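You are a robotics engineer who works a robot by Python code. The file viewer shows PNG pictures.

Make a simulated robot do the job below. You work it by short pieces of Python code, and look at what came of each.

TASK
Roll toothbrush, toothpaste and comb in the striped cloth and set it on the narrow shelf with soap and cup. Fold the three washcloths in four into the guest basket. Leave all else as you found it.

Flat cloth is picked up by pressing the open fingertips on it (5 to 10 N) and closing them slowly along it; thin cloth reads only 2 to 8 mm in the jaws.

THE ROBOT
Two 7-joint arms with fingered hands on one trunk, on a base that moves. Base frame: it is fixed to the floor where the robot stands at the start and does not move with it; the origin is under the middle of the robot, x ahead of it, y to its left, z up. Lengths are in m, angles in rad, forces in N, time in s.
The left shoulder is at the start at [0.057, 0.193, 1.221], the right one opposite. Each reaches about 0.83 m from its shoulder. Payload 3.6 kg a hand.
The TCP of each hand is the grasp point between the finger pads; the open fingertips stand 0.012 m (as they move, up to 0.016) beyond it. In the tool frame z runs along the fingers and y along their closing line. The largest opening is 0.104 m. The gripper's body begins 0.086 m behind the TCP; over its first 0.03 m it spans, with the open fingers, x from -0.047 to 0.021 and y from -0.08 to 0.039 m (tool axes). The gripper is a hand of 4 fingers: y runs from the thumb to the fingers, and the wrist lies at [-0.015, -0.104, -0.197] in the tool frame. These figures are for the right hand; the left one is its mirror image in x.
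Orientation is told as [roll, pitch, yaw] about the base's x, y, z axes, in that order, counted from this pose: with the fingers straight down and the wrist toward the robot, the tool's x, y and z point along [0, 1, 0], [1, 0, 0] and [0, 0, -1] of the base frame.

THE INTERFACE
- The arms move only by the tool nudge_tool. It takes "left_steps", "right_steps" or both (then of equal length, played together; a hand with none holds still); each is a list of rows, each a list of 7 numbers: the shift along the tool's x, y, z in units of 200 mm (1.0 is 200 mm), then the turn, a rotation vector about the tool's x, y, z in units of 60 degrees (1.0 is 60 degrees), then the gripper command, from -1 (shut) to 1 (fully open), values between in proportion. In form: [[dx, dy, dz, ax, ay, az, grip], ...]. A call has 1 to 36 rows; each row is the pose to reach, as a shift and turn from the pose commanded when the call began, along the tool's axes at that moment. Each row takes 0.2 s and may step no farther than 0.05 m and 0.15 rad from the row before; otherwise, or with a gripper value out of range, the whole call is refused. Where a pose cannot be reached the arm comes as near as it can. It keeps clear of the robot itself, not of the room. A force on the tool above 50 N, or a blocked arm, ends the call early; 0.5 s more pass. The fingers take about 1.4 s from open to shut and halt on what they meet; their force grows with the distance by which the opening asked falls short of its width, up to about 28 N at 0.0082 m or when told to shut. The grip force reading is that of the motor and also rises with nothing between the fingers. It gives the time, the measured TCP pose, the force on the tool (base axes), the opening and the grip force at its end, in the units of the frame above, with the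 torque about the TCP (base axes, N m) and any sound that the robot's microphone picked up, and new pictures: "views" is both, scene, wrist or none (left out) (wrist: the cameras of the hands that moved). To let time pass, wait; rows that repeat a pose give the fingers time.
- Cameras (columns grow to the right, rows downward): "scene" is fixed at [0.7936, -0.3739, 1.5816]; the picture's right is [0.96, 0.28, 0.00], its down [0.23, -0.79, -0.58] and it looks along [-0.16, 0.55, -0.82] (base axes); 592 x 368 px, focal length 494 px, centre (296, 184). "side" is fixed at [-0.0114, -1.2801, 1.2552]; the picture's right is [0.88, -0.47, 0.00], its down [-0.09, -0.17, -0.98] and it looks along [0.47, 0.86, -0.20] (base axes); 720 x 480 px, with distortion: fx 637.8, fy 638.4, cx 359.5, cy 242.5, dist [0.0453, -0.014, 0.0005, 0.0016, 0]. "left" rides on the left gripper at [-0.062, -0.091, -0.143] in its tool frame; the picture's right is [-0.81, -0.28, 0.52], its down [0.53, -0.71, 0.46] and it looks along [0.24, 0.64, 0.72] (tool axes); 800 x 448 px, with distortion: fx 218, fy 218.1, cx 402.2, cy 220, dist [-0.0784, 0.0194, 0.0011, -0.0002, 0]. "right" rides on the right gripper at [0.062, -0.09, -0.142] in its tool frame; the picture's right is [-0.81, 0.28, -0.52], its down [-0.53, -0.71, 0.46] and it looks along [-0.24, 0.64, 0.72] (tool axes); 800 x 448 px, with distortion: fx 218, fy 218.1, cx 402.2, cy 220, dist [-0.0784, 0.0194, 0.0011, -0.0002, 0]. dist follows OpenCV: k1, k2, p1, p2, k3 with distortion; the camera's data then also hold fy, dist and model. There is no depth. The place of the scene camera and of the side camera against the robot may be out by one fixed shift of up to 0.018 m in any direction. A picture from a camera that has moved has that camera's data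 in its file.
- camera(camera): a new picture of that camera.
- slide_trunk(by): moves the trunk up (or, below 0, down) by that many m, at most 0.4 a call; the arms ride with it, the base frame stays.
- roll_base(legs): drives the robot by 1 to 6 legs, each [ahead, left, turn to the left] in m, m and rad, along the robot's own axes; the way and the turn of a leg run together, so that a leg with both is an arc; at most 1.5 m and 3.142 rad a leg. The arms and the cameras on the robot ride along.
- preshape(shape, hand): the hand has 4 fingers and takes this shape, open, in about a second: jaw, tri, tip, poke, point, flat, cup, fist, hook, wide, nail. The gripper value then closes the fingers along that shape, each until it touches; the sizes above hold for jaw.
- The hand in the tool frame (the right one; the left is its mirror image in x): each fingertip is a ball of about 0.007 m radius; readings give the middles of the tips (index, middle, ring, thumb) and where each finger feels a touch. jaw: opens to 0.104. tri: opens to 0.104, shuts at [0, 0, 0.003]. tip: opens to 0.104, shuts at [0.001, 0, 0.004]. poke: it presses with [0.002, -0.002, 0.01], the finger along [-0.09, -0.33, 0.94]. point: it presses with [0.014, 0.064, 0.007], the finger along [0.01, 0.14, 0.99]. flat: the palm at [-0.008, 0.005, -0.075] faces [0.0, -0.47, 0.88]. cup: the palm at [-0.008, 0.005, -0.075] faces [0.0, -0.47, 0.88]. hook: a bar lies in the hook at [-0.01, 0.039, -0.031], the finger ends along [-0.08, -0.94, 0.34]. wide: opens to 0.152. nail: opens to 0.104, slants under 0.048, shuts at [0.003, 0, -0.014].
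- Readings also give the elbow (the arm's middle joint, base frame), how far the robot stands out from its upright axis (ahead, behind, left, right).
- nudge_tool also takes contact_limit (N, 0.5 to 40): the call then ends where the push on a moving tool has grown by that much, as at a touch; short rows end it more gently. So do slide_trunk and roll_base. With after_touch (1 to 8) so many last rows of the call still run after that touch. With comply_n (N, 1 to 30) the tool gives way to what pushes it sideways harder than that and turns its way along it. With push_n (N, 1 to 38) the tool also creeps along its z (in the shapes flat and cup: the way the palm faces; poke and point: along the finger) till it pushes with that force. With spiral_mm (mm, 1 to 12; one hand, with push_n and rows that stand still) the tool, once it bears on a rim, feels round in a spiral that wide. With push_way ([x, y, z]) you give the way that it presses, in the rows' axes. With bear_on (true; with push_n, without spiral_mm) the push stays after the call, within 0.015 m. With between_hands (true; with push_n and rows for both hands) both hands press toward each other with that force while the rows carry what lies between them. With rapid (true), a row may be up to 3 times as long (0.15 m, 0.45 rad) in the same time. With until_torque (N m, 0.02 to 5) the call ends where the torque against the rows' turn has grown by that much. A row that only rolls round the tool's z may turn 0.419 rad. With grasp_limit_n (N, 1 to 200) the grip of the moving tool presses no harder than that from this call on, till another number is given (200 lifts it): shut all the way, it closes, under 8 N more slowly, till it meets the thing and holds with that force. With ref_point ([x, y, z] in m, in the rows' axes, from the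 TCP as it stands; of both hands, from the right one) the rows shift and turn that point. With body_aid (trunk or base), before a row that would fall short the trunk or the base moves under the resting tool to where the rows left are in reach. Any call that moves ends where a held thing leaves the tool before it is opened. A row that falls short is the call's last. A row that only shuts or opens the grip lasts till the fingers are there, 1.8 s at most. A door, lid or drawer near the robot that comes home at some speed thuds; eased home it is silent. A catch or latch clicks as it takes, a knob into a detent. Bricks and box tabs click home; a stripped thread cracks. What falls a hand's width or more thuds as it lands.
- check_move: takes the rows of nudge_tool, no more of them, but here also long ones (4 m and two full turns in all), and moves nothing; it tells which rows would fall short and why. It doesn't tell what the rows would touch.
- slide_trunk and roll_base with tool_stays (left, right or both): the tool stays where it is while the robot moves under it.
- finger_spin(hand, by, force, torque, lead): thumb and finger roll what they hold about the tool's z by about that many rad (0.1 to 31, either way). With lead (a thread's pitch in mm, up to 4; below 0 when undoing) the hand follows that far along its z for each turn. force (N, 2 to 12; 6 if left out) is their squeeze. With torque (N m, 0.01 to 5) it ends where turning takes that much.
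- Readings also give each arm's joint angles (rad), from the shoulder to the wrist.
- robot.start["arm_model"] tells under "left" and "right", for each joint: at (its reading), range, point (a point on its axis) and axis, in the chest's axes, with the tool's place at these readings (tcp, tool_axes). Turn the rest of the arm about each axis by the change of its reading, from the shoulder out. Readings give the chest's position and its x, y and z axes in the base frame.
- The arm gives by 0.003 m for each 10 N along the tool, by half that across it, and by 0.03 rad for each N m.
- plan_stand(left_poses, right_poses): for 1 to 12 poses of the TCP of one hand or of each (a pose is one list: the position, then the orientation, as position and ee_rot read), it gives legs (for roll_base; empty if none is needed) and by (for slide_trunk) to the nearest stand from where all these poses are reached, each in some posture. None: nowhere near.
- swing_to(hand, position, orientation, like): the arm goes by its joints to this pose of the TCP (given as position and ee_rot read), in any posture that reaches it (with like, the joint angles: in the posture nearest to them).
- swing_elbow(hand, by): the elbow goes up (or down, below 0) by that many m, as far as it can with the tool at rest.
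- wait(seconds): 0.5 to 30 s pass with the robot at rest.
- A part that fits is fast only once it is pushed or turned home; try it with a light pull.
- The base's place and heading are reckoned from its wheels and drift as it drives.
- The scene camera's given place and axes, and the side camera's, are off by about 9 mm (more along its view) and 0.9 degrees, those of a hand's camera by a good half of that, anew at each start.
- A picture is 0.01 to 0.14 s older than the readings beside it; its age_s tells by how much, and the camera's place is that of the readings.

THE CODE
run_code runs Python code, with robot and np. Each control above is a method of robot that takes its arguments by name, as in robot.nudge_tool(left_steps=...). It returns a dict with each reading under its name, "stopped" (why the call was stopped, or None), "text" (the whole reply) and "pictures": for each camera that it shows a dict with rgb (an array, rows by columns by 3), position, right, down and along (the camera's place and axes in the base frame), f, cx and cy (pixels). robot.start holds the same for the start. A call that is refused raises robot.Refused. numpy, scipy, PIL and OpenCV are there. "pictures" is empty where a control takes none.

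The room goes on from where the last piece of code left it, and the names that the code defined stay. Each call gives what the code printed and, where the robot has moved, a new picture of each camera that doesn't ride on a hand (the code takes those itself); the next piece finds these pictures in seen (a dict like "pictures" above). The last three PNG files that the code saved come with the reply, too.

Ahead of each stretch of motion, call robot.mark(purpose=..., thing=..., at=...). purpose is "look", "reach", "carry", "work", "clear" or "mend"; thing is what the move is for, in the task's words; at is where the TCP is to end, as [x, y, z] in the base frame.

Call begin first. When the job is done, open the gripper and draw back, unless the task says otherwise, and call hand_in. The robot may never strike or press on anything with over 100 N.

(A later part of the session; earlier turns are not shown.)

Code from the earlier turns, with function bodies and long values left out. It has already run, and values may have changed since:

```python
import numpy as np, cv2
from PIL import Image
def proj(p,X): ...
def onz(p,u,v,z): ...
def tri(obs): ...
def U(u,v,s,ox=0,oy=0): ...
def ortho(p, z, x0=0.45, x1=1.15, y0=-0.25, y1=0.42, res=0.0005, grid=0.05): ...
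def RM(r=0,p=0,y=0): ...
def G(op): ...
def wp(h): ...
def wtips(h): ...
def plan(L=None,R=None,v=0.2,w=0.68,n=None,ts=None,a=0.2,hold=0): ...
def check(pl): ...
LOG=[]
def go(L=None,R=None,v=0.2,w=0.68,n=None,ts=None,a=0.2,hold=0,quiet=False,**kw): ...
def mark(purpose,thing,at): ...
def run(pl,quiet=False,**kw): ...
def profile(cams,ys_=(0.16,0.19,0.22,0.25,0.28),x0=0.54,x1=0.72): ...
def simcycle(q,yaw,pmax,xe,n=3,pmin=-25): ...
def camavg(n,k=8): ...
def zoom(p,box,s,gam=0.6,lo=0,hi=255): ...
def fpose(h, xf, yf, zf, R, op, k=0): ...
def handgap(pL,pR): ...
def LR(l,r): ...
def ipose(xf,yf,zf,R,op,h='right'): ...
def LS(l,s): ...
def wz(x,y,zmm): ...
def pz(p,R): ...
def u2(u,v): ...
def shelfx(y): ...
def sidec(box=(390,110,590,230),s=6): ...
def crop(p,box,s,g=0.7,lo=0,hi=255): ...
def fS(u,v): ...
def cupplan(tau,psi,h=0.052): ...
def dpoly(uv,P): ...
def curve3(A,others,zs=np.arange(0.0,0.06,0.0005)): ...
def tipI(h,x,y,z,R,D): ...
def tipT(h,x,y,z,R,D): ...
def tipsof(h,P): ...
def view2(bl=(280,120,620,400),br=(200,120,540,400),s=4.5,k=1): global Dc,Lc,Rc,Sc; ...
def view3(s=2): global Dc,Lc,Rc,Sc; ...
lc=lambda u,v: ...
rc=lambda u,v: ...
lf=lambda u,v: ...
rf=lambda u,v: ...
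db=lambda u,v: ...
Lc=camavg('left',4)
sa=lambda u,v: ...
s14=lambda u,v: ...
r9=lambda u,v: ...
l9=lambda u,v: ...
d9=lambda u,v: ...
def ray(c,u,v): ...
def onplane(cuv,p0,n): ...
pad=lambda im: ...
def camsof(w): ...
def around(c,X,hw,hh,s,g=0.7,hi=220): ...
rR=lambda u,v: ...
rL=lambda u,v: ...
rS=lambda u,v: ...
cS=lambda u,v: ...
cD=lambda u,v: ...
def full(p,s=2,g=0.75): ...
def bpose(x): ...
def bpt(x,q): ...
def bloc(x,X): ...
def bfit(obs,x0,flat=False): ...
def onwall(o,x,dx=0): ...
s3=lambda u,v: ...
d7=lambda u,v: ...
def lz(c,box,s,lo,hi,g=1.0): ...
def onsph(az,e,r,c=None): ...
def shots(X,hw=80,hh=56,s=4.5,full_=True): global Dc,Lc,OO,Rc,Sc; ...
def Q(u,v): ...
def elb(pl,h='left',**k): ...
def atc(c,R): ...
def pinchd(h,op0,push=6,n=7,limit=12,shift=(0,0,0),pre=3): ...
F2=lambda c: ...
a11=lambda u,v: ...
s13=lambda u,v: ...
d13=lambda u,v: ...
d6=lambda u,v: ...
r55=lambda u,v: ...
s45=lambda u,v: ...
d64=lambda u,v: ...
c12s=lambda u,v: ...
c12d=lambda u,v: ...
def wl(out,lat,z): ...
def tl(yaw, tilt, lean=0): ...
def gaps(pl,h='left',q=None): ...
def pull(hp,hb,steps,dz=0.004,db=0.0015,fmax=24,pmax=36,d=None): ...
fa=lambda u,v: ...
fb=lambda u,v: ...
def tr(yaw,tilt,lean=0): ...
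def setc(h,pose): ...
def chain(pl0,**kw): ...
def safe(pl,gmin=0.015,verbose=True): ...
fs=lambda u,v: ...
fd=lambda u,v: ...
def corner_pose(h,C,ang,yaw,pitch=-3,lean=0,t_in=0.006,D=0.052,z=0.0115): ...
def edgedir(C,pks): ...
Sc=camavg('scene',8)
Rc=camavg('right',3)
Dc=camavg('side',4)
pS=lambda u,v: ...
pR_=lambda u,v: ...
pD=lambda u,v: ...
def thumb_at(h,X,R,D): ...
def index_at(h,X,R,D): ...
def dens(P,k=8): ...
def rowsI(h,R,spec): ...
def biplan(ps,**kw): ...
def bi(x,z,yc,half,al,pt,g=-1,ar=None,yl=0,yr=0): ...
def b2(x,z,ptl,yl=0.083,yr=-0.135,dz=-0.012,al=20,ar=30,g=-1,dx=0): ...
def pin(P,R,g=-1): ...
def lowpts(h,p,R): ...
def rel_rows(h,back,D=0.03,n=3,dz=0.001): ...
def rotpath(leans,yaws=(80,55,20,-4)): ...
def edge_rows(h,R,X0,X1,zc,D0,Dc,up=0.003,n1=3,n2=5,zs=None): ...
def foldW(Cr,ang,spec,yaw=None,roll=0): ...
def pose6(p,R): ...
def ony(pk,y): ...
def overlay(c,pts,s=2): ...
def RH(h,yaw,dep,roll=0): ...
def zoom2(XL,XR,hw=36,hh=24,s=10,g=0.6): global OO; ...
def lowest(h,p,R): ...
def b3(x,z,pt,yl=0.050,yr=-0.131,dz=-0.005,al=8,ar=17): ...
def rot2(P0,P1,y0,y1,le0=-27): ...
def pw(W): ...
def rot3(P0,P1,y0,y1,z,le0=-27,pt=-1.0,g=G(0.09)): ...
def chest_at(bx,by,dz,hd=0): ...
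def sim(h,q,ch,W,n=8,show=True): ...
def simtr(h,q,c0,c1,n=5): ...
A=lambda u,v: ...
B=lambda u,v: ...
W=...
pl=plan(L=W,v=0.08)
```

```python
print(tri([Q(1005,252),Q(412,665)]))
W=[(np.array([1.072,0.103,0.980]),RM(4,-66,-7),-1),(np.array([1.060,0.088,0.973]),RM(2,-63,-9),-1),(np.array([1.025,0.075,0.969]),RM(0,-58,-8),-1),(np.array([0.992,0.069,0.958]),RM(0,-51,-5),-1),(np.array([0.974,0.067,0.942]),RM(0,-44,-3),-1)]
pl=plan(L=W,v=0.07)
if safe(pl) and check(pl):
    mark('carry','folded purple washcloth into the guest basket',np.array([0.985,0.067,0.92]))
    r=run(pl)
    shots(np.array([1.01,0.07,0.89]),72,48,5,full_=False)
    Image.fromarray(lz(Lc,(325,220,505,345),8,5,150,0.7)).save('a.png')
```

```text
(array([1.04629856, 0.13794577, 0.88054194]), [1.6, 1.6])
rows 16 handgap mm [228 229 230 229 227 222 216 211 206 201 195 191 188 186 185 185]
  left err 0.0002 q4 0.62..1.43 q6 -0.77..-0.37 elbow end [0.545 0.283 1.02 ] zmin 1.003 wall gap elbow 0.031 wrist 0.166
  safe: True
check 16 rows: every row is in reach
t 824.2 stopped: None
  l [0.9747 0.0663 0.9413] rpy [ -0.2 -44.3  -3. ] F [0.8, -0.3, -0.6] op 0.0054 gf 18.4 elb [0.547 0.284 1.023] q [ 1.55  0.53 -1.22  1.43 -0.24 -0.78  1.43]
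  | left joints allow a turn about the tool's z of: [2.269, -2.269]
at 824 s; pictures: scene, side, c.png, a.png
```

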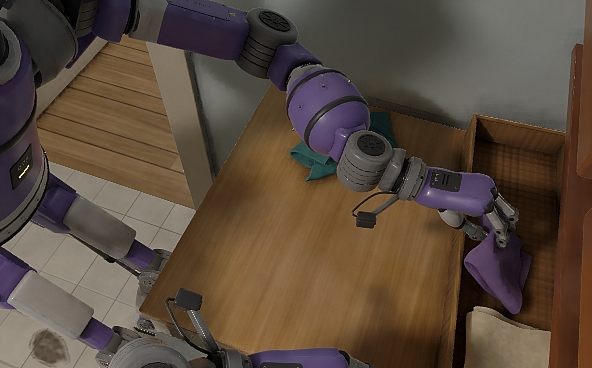

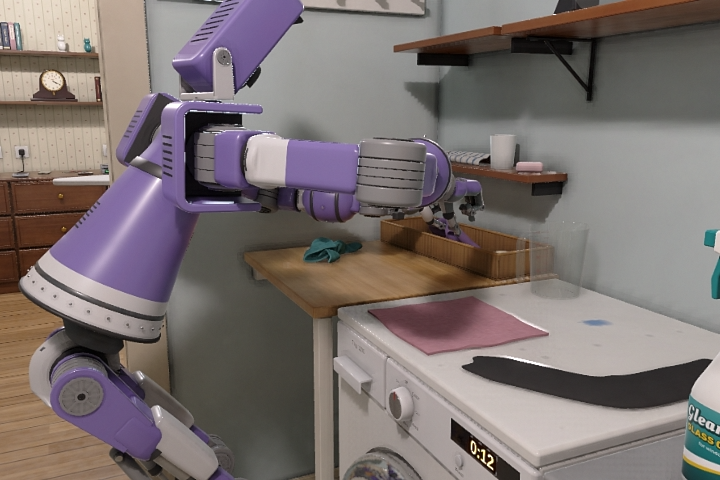

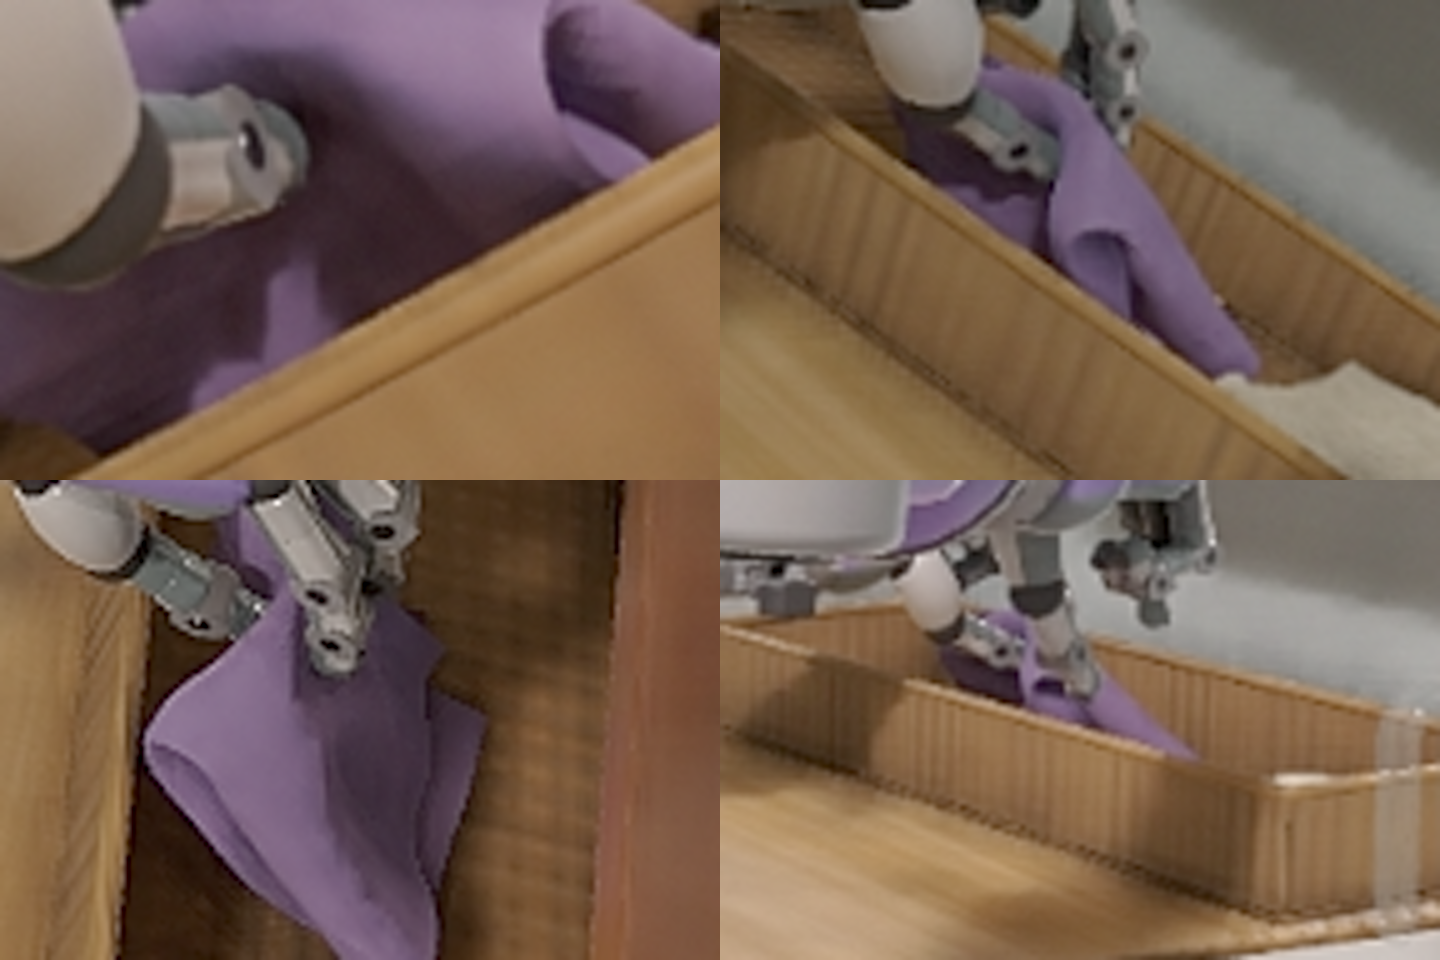

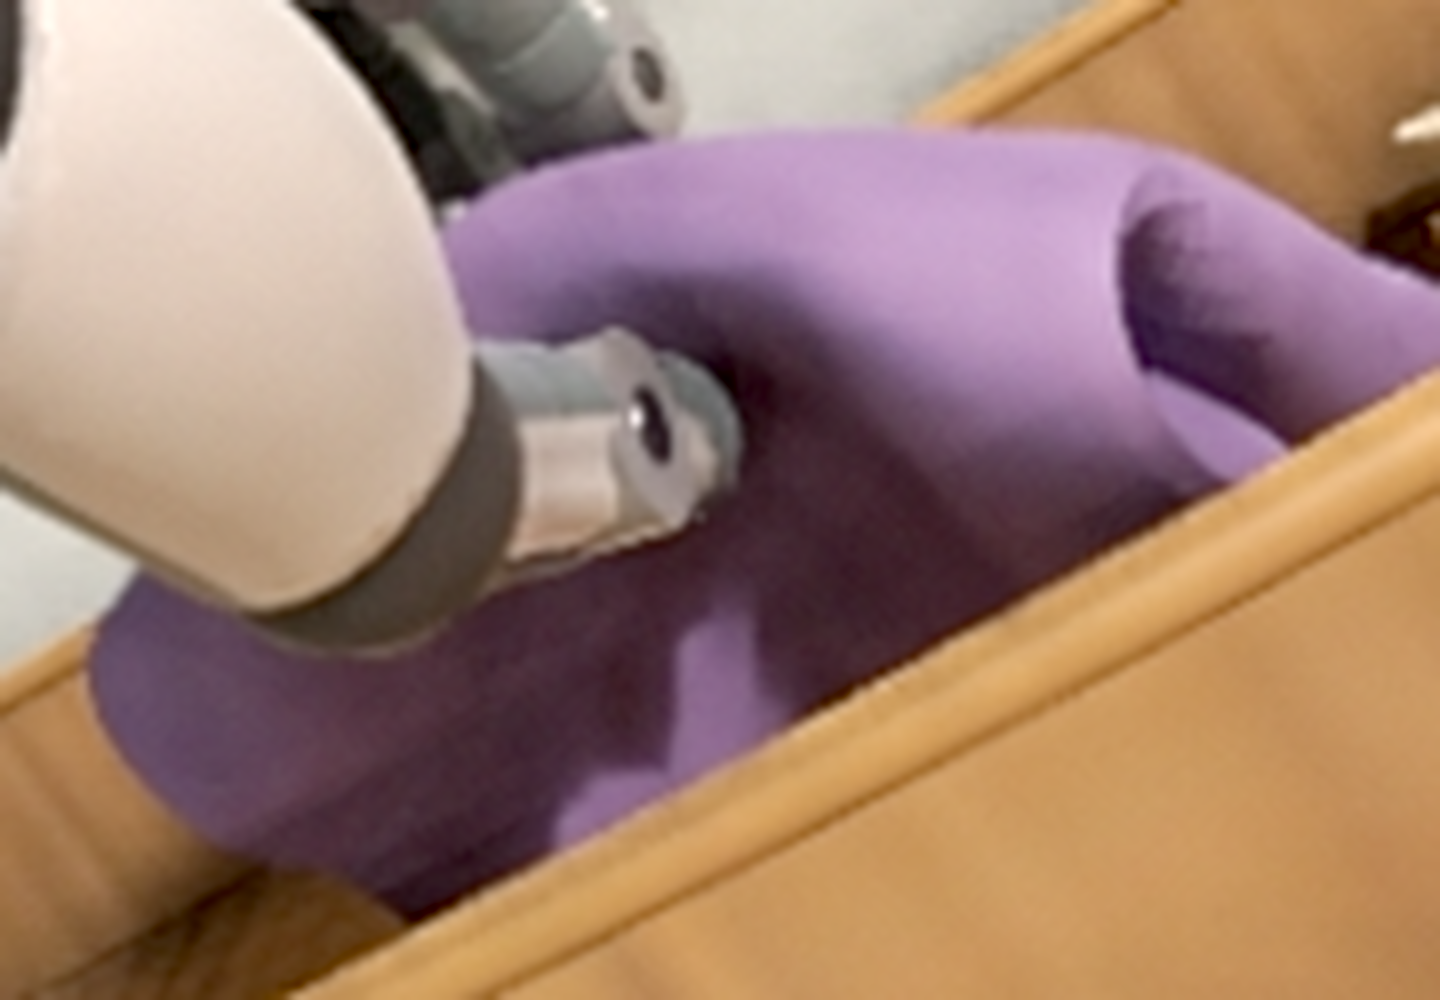

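```python
S4=camavg('scene',6)
box=(450,200,550,325); s=8
im=lz(S4,box,s,3,130,0.6).copy()
for x in np.arange(0.95,1.09,0.02):
    for y in np.arange(0.0,0.17,0.02):
        u,v=proj(S4,np.array([[x,y,0.858]]))[0]; c=(int((u-box[0]+0.5)*s),int((v-box[1]+0.5)*s)); cv2.circle(im,c,2,(255,255,0),-1)
        if abs(y)<1e-6: cv2.putText(im,'%.2f'%x,(c[0]-15,c[1]+18),0,0.45,(255,255,0),1)
        if abs(x-0.95)<1e-6: cv2.putText(im,'%.2f'%y,(c[0]-45,c[1]),0,0.45,(255,255,0),1)
Image.fromarray(im).save('a.png')
```

```text
at 824 s; pictures: a.png
```

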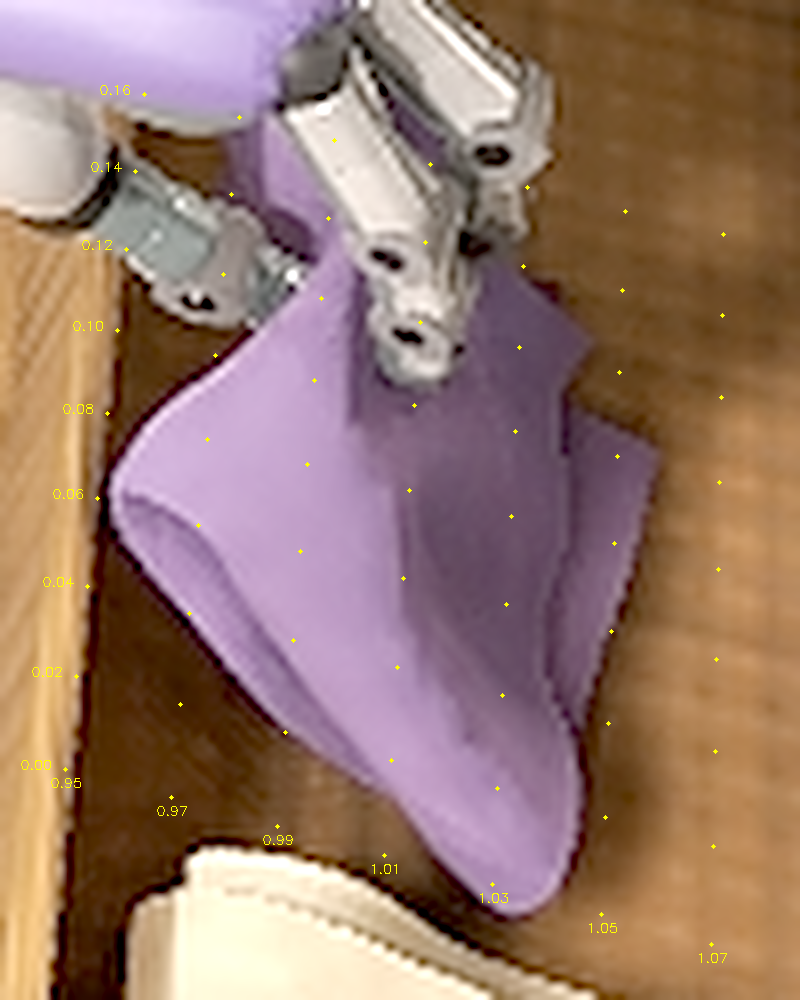

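```python
print([(r_['clock'],r_['right_opening']) for r_ in LOG if 676<r_['clock']<702])
W=[(np.array([1.0,0.083,0.975]),RM(0,-57,-2),-1),(np.array([1.045,0.108,0.986]),RM(0,-66,-4),-1),(np.array([1.078,0.122,0.984]),RM(0,-67,-9),-1),(np.array([1.078,0.119,0.963]),RM(0,-62,-10),-1)]
pl=plan(L=W,v=0.1)
if safe(pl) and check(pl):
    mark('mend','folded purple washcloth: lay its lower layer straight',np.array([0.968,0.066,0.936]))
    r=run(pl)
    shots(np.array([1.06,0.11,0.89]),72,48,5,full_=False)
    Image.fromarray(full(Lc,2,0.7)).save('a.png')
```

```text
[(676.5, 0.0061), (678.5, 0.005), (682.1, 0.0045), (689.1, 0.0043), (691.4, 0.0043), (693.3, 0.0043), (695.9, 0.0258), (697.8, 0.0001), (699.6, 0.0001), (701.1, 0.0001)]
rows 13 handgap mm [185 186 188 192 199 208 221 233 251 263 265 265 264]
  left err 0.0012 q4 0.51..1.43 q6 -0.78..-0.47 elbow end [0.588 0.209 1.055] zmin 1.005 wall gap elbow 0.029 wrist 0.125
  safe: True
check 13 rows: every row is in reach
t 827.1 stopped: None
  l [1.0782 0.1196 0.9638] rpy [  0.  -62.1  -9.8] F [-0.1, 0.2, -0.1] op 0.0061 gf 18.2 elb [0.591 0.209 1.055] q [ 1.73  0.28 -1.51  0.5  -1.56 -0.47  3.01]
  | left joints allow a turn about the tool's z of: [0.0, -1.396]
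at 827 s; pictures: scene, side, c.png, a.png
```

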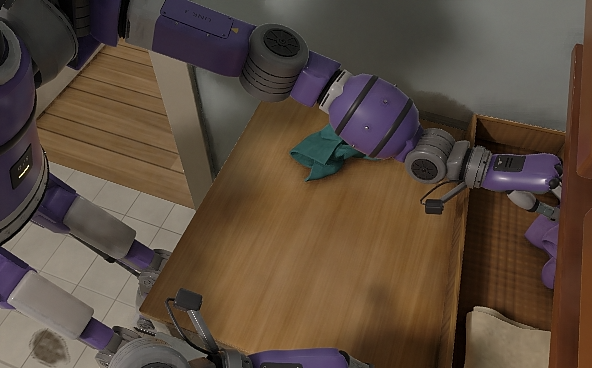

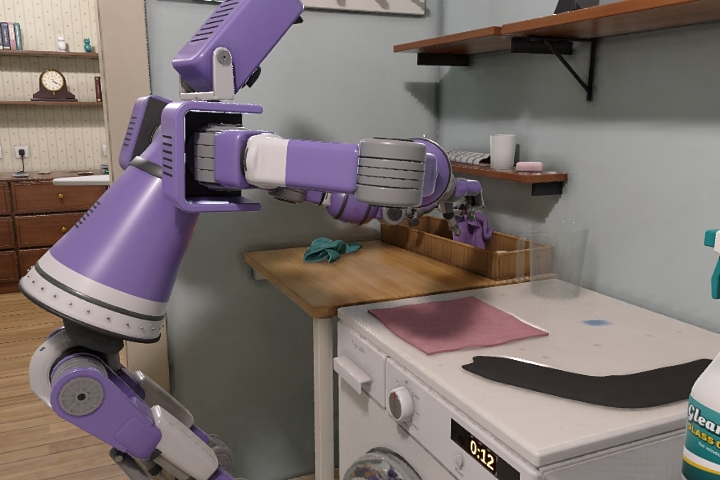

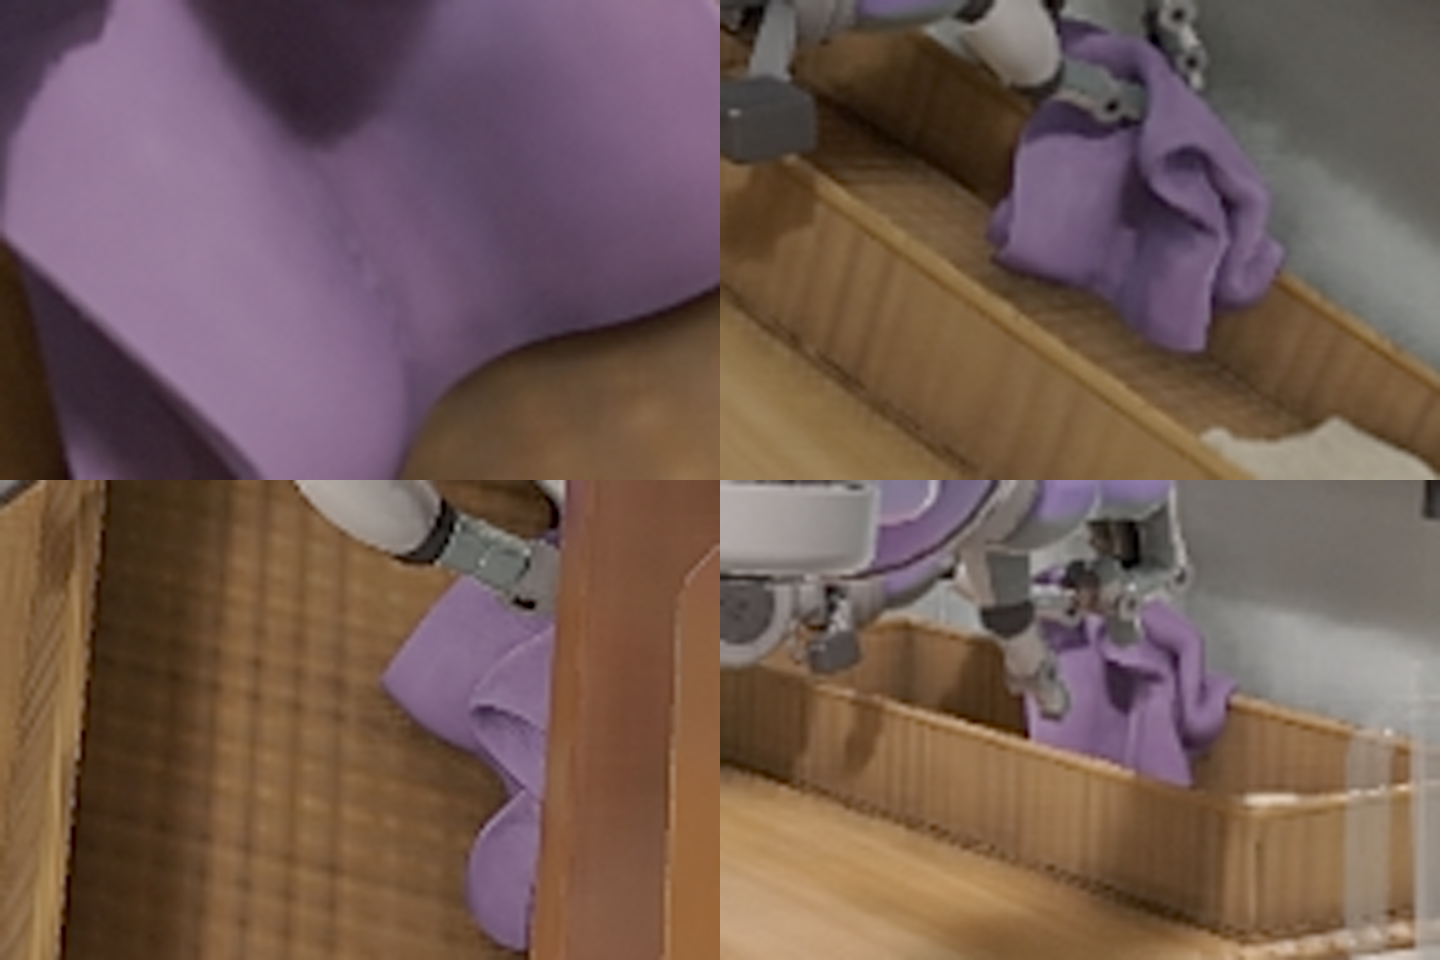

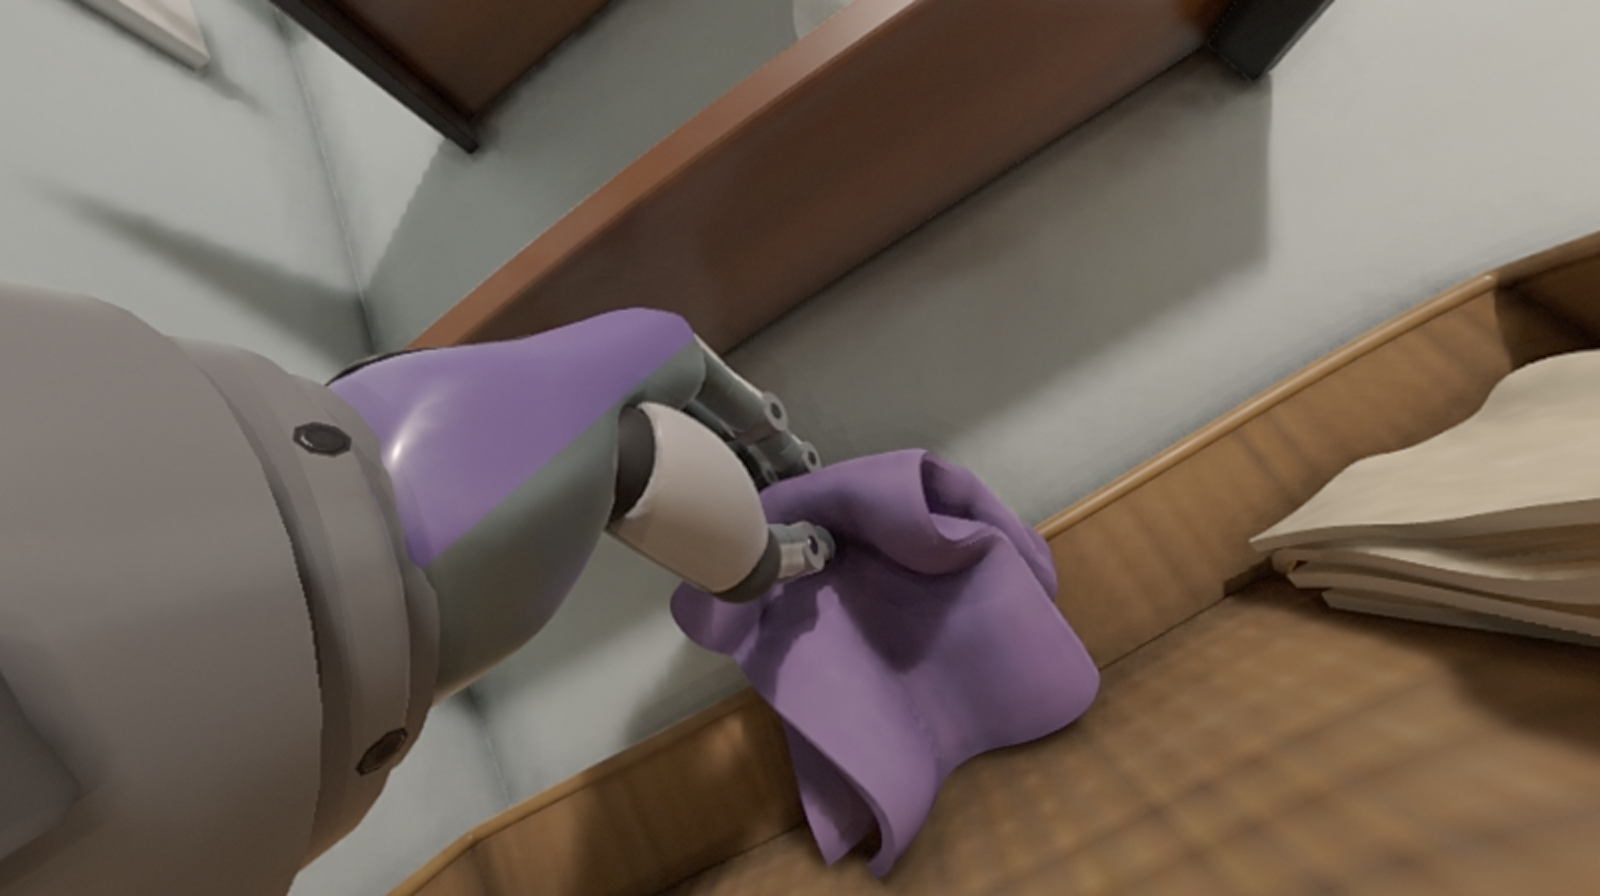

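```python
W=[(np.array([1.052,0.100,0.959]),RM(0,-58,-7),-1),(np.array([1.018,0.080,0.955]),RM(0,-50,-5),-1),(np.array([0.995,0.070,0.950]),RM(0,-40,-4),-1)]
pl=plan(L=W,v=0.08)
if safe(pl) and check(pl):
    r=run(pl)
    shots(np.array([1.02,0.08,0.89]),72,48,5,full_=False)
    Image.fromarray(lz(Lc,(325,220,505,365),7,5,150,0.7)).save('a.png')
```

```text
rows 10 handgap mm [261 250 236 224 211 202 195 189 186 186]
  left err 0.0002 q4 0.55..1.32 q6 -0.72..-0.42 elbow end [0.568 0.282 1.072] zmin 1.033 wall gap elbow 0.031 wrist 0.129
  safe: True
check 10 rows: every row is in reach
t 829.6 stopped: None
  l [0.9939 0.0697 0.9507] rpy [ -0.1 -40.2  -3.8] F [-0.1, 0.0, 0.0] op 0.0052 gf 18.3 elb [0.569 0.28  1.073] q [ 1.76  0.53 -1.47  1.32 -0.04 -0.72  1.49]
  | left joints allow a turn about the tool's z of: [1.571, -1.745]
at 831 s; pictures: scene, side, c.png, a.png
```

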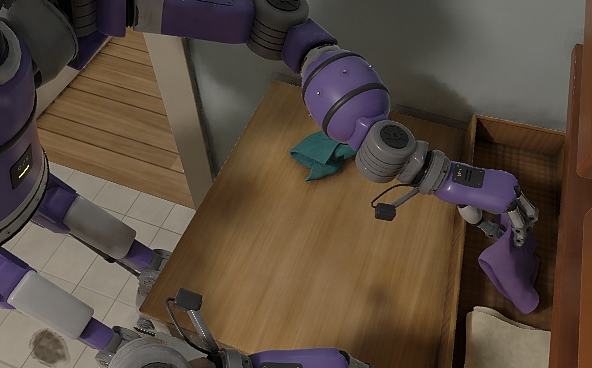

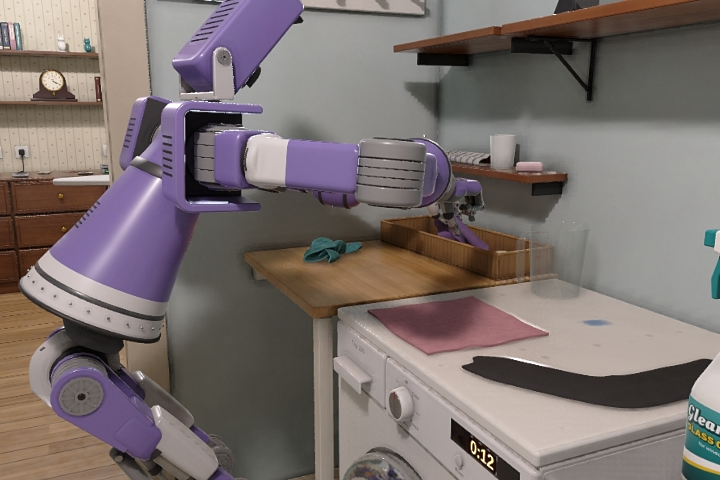

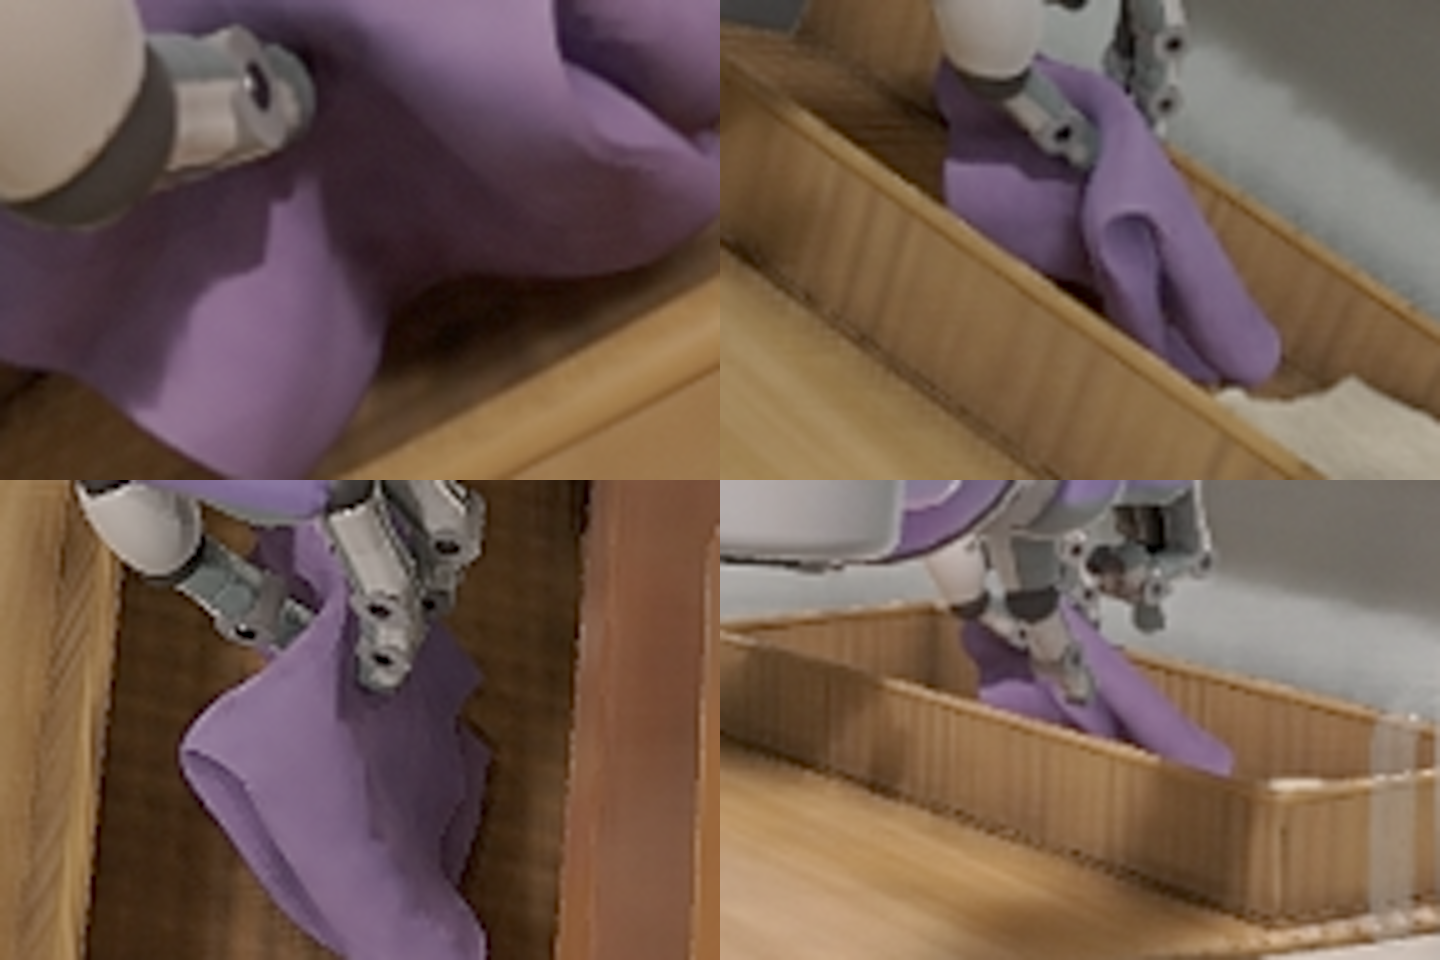

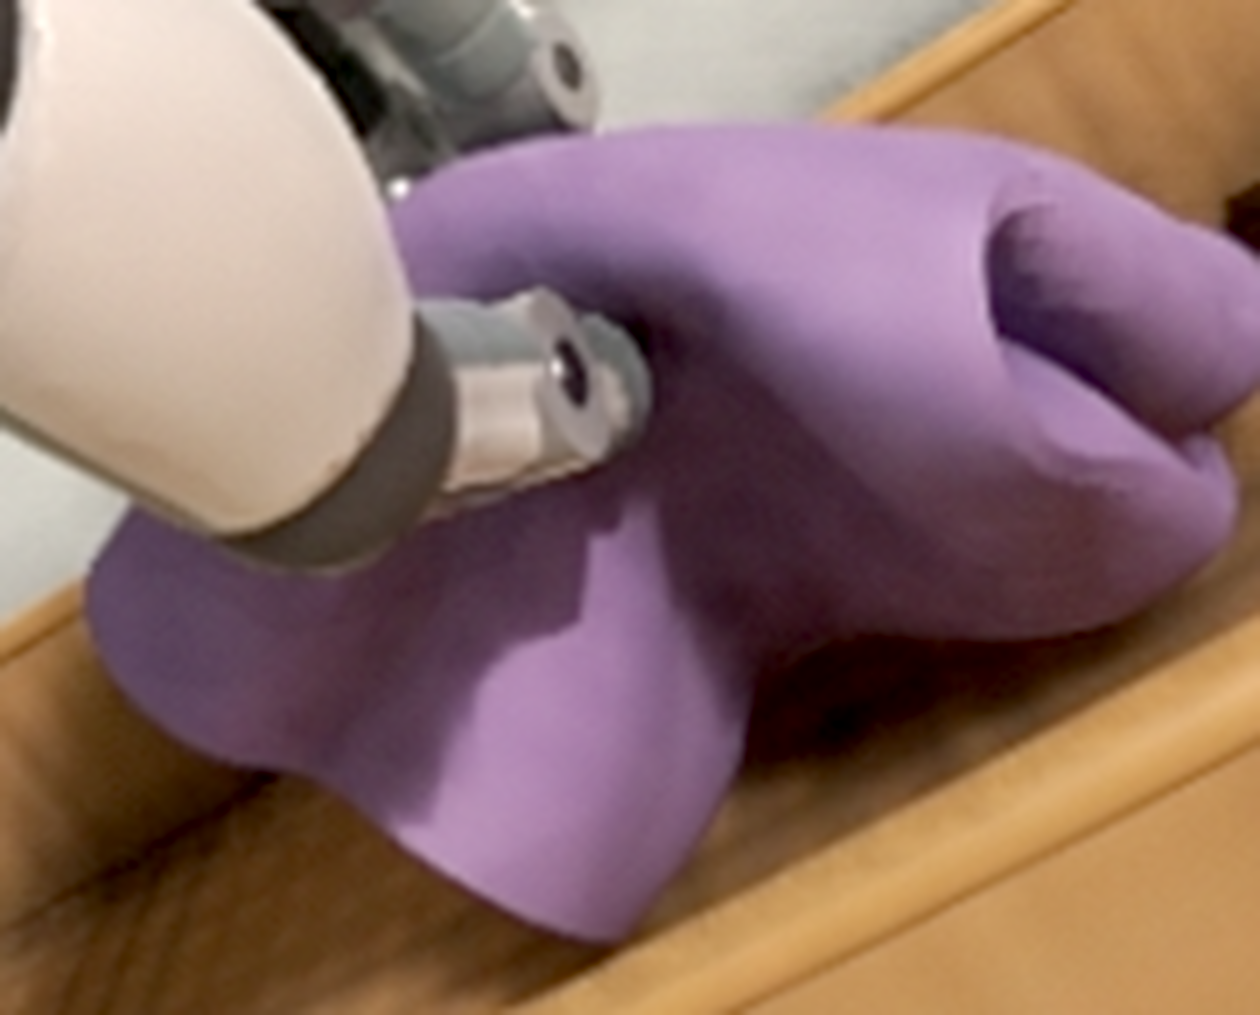

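```python
A=lambda u,v:(Lc,)+U(u,v,7,325,220)
for uv in [(610,940),(740,770),(760,665),(1000,640),(1200,560),(400,830)]: print(uv,onz(*A(*uv),0.858).round(3),onz(*A(*uv),0.875).round(3))
print(tri([A(400,830),Q(945,185)]),tri([A(585,620),Q(1020,170)]),tri([A(745,740),Q(1090,287)]))
Image.fromarray(np.hstack([lz(Rc,(240,130,330,210),9,5,150,0.7),lz(Dc,(425,212,495,262),10,10,180,0.7)[:720].repeat(1,0)[:500].repeat(1,0) if False else np.zeros((720,1,3),'u1')])).save('a.png')
```

```text
(610, 940) [1.01  0.12  0.858] [0.988 0.108 0.875]
(740, 770) [1.029 0.097 0.858] [1.005 0.088 0.875]
(760, 665) [1.051 0.092 0.858] [1.024 0.083 0.875]
(1000, 640) [1.027 0.053 0.858] [1.004 0.049 0.875]
(1200, 560) [1.021 0.023 0.858] [0.998 0.023 0.875]
(400, 830) [1.059 0.165 0.858] [1.031 0.148 0.875]
(array([0.99348809, 0.12510234, 0.89434601]), [3.3, 3.3]) (array([0.97052314, 0.07742828, 0.92493863]), [1.6, 1.6]) (array([1.06087903, 0.1028651 , 0.84599554]), [4.7, 4.7])
at 831 s; pictures: a.png
```

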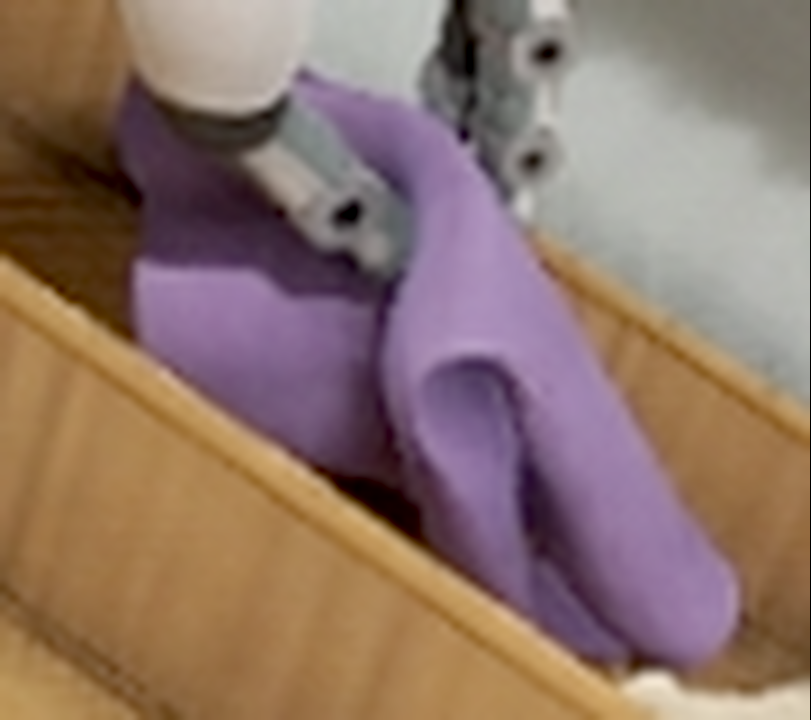

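```python
yb=0.068
pl0=plan(L=[(np.array([0.976,yb,0.942]),RM(0,-38,-2),-1),(np.array([0.967,yb,0.930]),RM(0,-32,-1),-1),(np.array([0.974,yb,0.919]),RM(0,-25,0),-1)],v=0.06)
p,R,_=pl0['left'][-1]; T=p+R@np.array([0,-0.011,0.003])
rows=[thumb_at('left',T+[dx,0,dz],RM(0,pt,0),D) for dx,dz,pt,D in [(0,0,-25,0.03),(-0.002,0.001,-24,0.042),(-0.007,0.008,-22,0.05),(-0.014,0.020,-19,0.052),(-0.019,0.034,-16,0.05),(-0.02,0.046,-14,0.045),(-0.02,0.050,-13,0.04)]]
pl={'left':pl0['left']+rows}
print(T,rows[-1][0])
if safe(pl) and check(pl):
    mark('clear','folded purple washcloth',rows[-1][0])
    r=run(pl)
    shots(np.array([0.99,0.07,0.88]),72,48,5,full_=False)
    Image.fromarray(np.hstack([ortho(c,0.874,0.92,1.12,-0.05,0.19,0.0004) for c in (Lc,Sc)])).save('a.png')
```

```text
[0.96529847 0.068      0.91163228] [0.96411102 0.068      0.96905441]
rows 15 handgap mm [184 181 179 178 176 174 172 172 171 171 172 173 173 175 175]
  left err 0.0002 q4 1.22..1.42 q6 -0.99..-0.74 elbow end [0.59  0.261 1.139] zmin 1.073 wall gap elbow 0.025 wrist 0.206
  safe: True
check 15 rows: every row is in reach
t 834.5 stopped: None
  l [0.9644 0.0676 0.9686] rpy [  0.  -12.9  -0.1] F [-0.1, 0.4, 0.5] op 0.0265 gf 0.1 elb [0.587 0.259 1.137] q [ 1.99  0.45 -1.49  1.22  0.8  -1.    0.96]
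  | left joints allow a turn about the tool's z of: [1.222, -1.222]
at 835 s; pictures: scene, side, c.png, a.png
```

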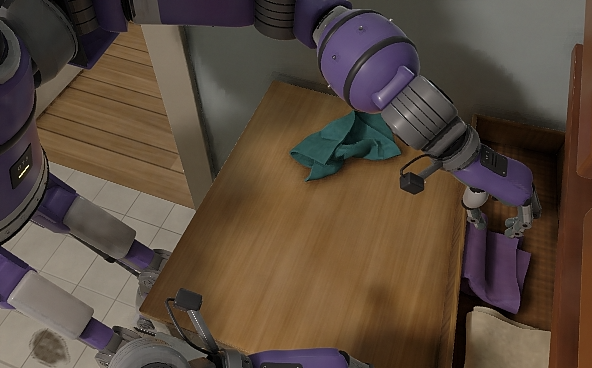

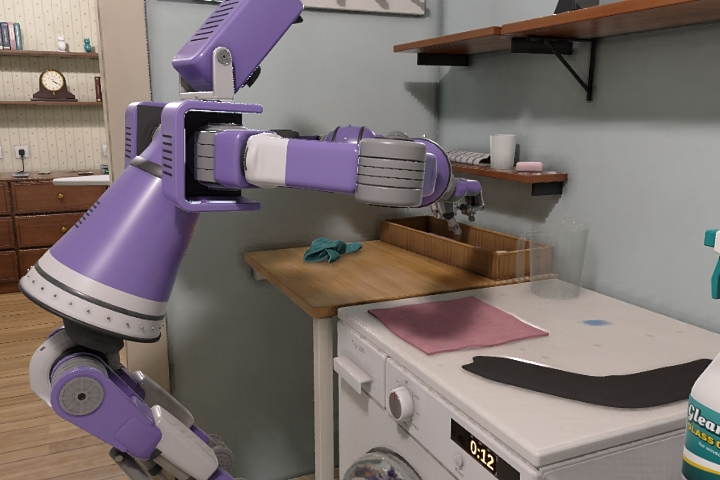

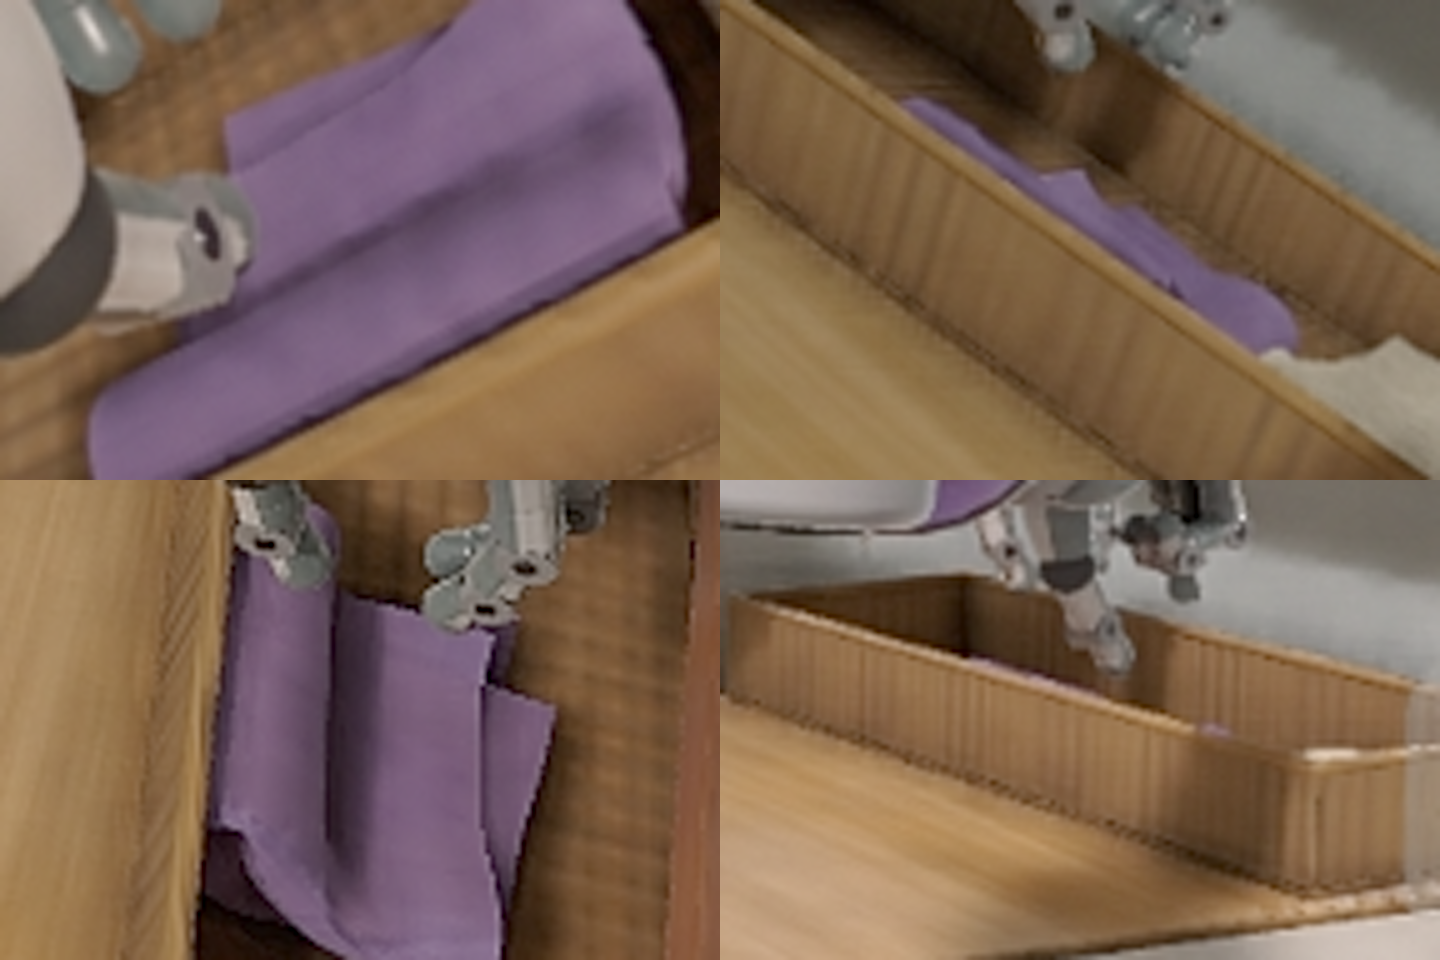

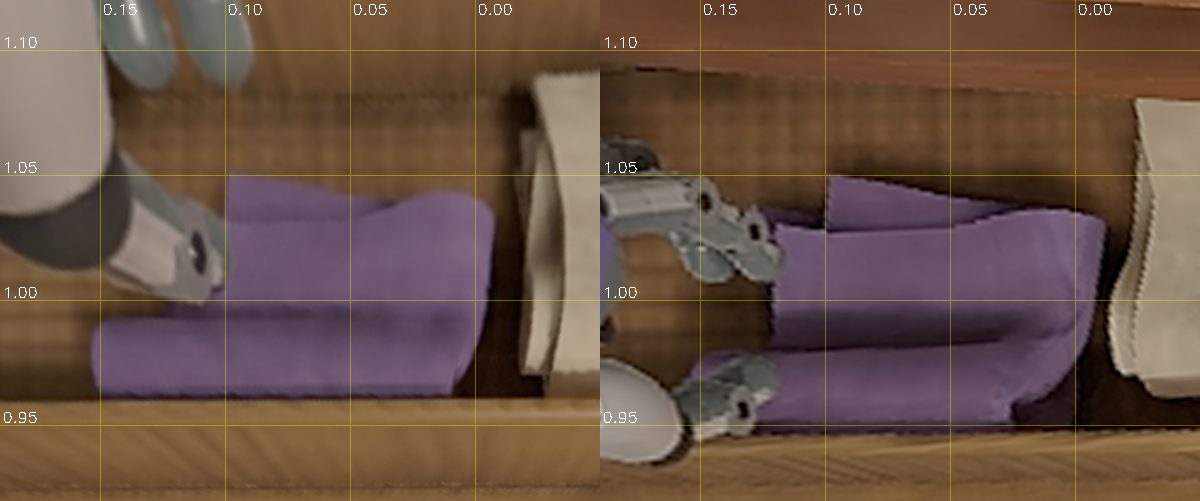

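```python
RB=RM(0,-11,0)
W=[(np.array([0.992,0.066,0.945]),RM(0,-12,0),G(0.008)),(np.array([1.004,0.064,0.893]),RB,-1)]
pl=plan(L=W,v=0.1)
pl2=chain(pl,L=[(np.array([1.004,0.064,0.880]),RB,-1),(np.array([1.026,0.065,0.880]),RM(0,-18,0),-1),(np.array([1.048,0.066,0.880]),RM(0,-26,0),-1)])
if safe(pl2) and check(pl2):
    mark('work','folded purple washcloth: slide it flat in the basket',np.array([1.048,0.066,0.88]))
    r=run(pl,quiet=True,grasp_limit_n=8)
    r=go(L=[(np.array([1.004,0.064,0.874]),RB,-1)],n=6,a=0,contact_limit=3); print(wtips('left').round(4))
    z=wp('left')[0][2]-0.001
    if 0.872<z<0.890:
        pl=plan(L=[(np.array([1.026,0.065,z]),RM(0,-18,0),-1),(np.array([1.047,0.066,z+0.0005]),RM(0,-26,0),-1)],v=0.05)
        if safe(pl) and check(pl): r=run(pl)
    shots(np.array([1.02,0.065,0.88]),72,48,5,full_=False)
```

```text
rows 11 handgap mm [175 174 174 174 173 172 171 172 174 179 182]
  left err 0.0001 q4 0.56..1.18 q6 -0.98..-0.46 elbow end [0.6   0.168 1.078] zmin 1.078 wall gap elbow 0.056 wrist 0.217
  safe: True
check 11 rows: every row is in reach
t 838.2 stopped: stopped in row 6 (left hand): the force on the tool changed by as much as was asked; the commanded pose now lies on the row's line, as far along as the tool got
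  l [1.0045 0.0635 0.8805] rpy [  0.  -10.9   0.1] F [-0.3, -0.7, 2.6] op 0.0 gf 7.9 elb [0.598 0.192 1.098] q [ 1.87  0.23 -1.51  0.73  0.87 -0.74  0.79]
  | left joints allow a turn about the tool's z of: [0.349, -0.524]
  | stopped in row 6 (left hand): the force on the tool changed by as much as was asked; the commanded pose now lies on the row's line, as far along as the tool got
[[1.0096 0.0553 0.8771]
 [1.0062 0.0724 0.8779]
 [0.9885 0.088  0.9434]
 [1.0024 0.0619 0.8777]]
rows 6 handgap mm [172 174 176 178 180 181]
  left err 0.0002 q4 0.58..0.73 q6 -0.72..-0.47 elbow end [0.6   0.171 1.078] zmin 1.078 wall gap elbow 0.120 wrist 0.217
  safe: True
check 6 rows: every row is in reach
t 840.0 stopped: None
  l [1.0458 0.0665 0.8778] rpy [ -0.  -26.2  -0.2] F [-1.2, 0.3, 4.0] op 0.0 gf 7.7 elb [0.601 0.172 1.074] q [ 1.8   0.16 -1.52  0.58  0.47 -0.47  1.09]
  | left joints allow a turn about the tool's z of: [0.175, -0.349]
at 840 s; pictures: scene, side, c.png
```

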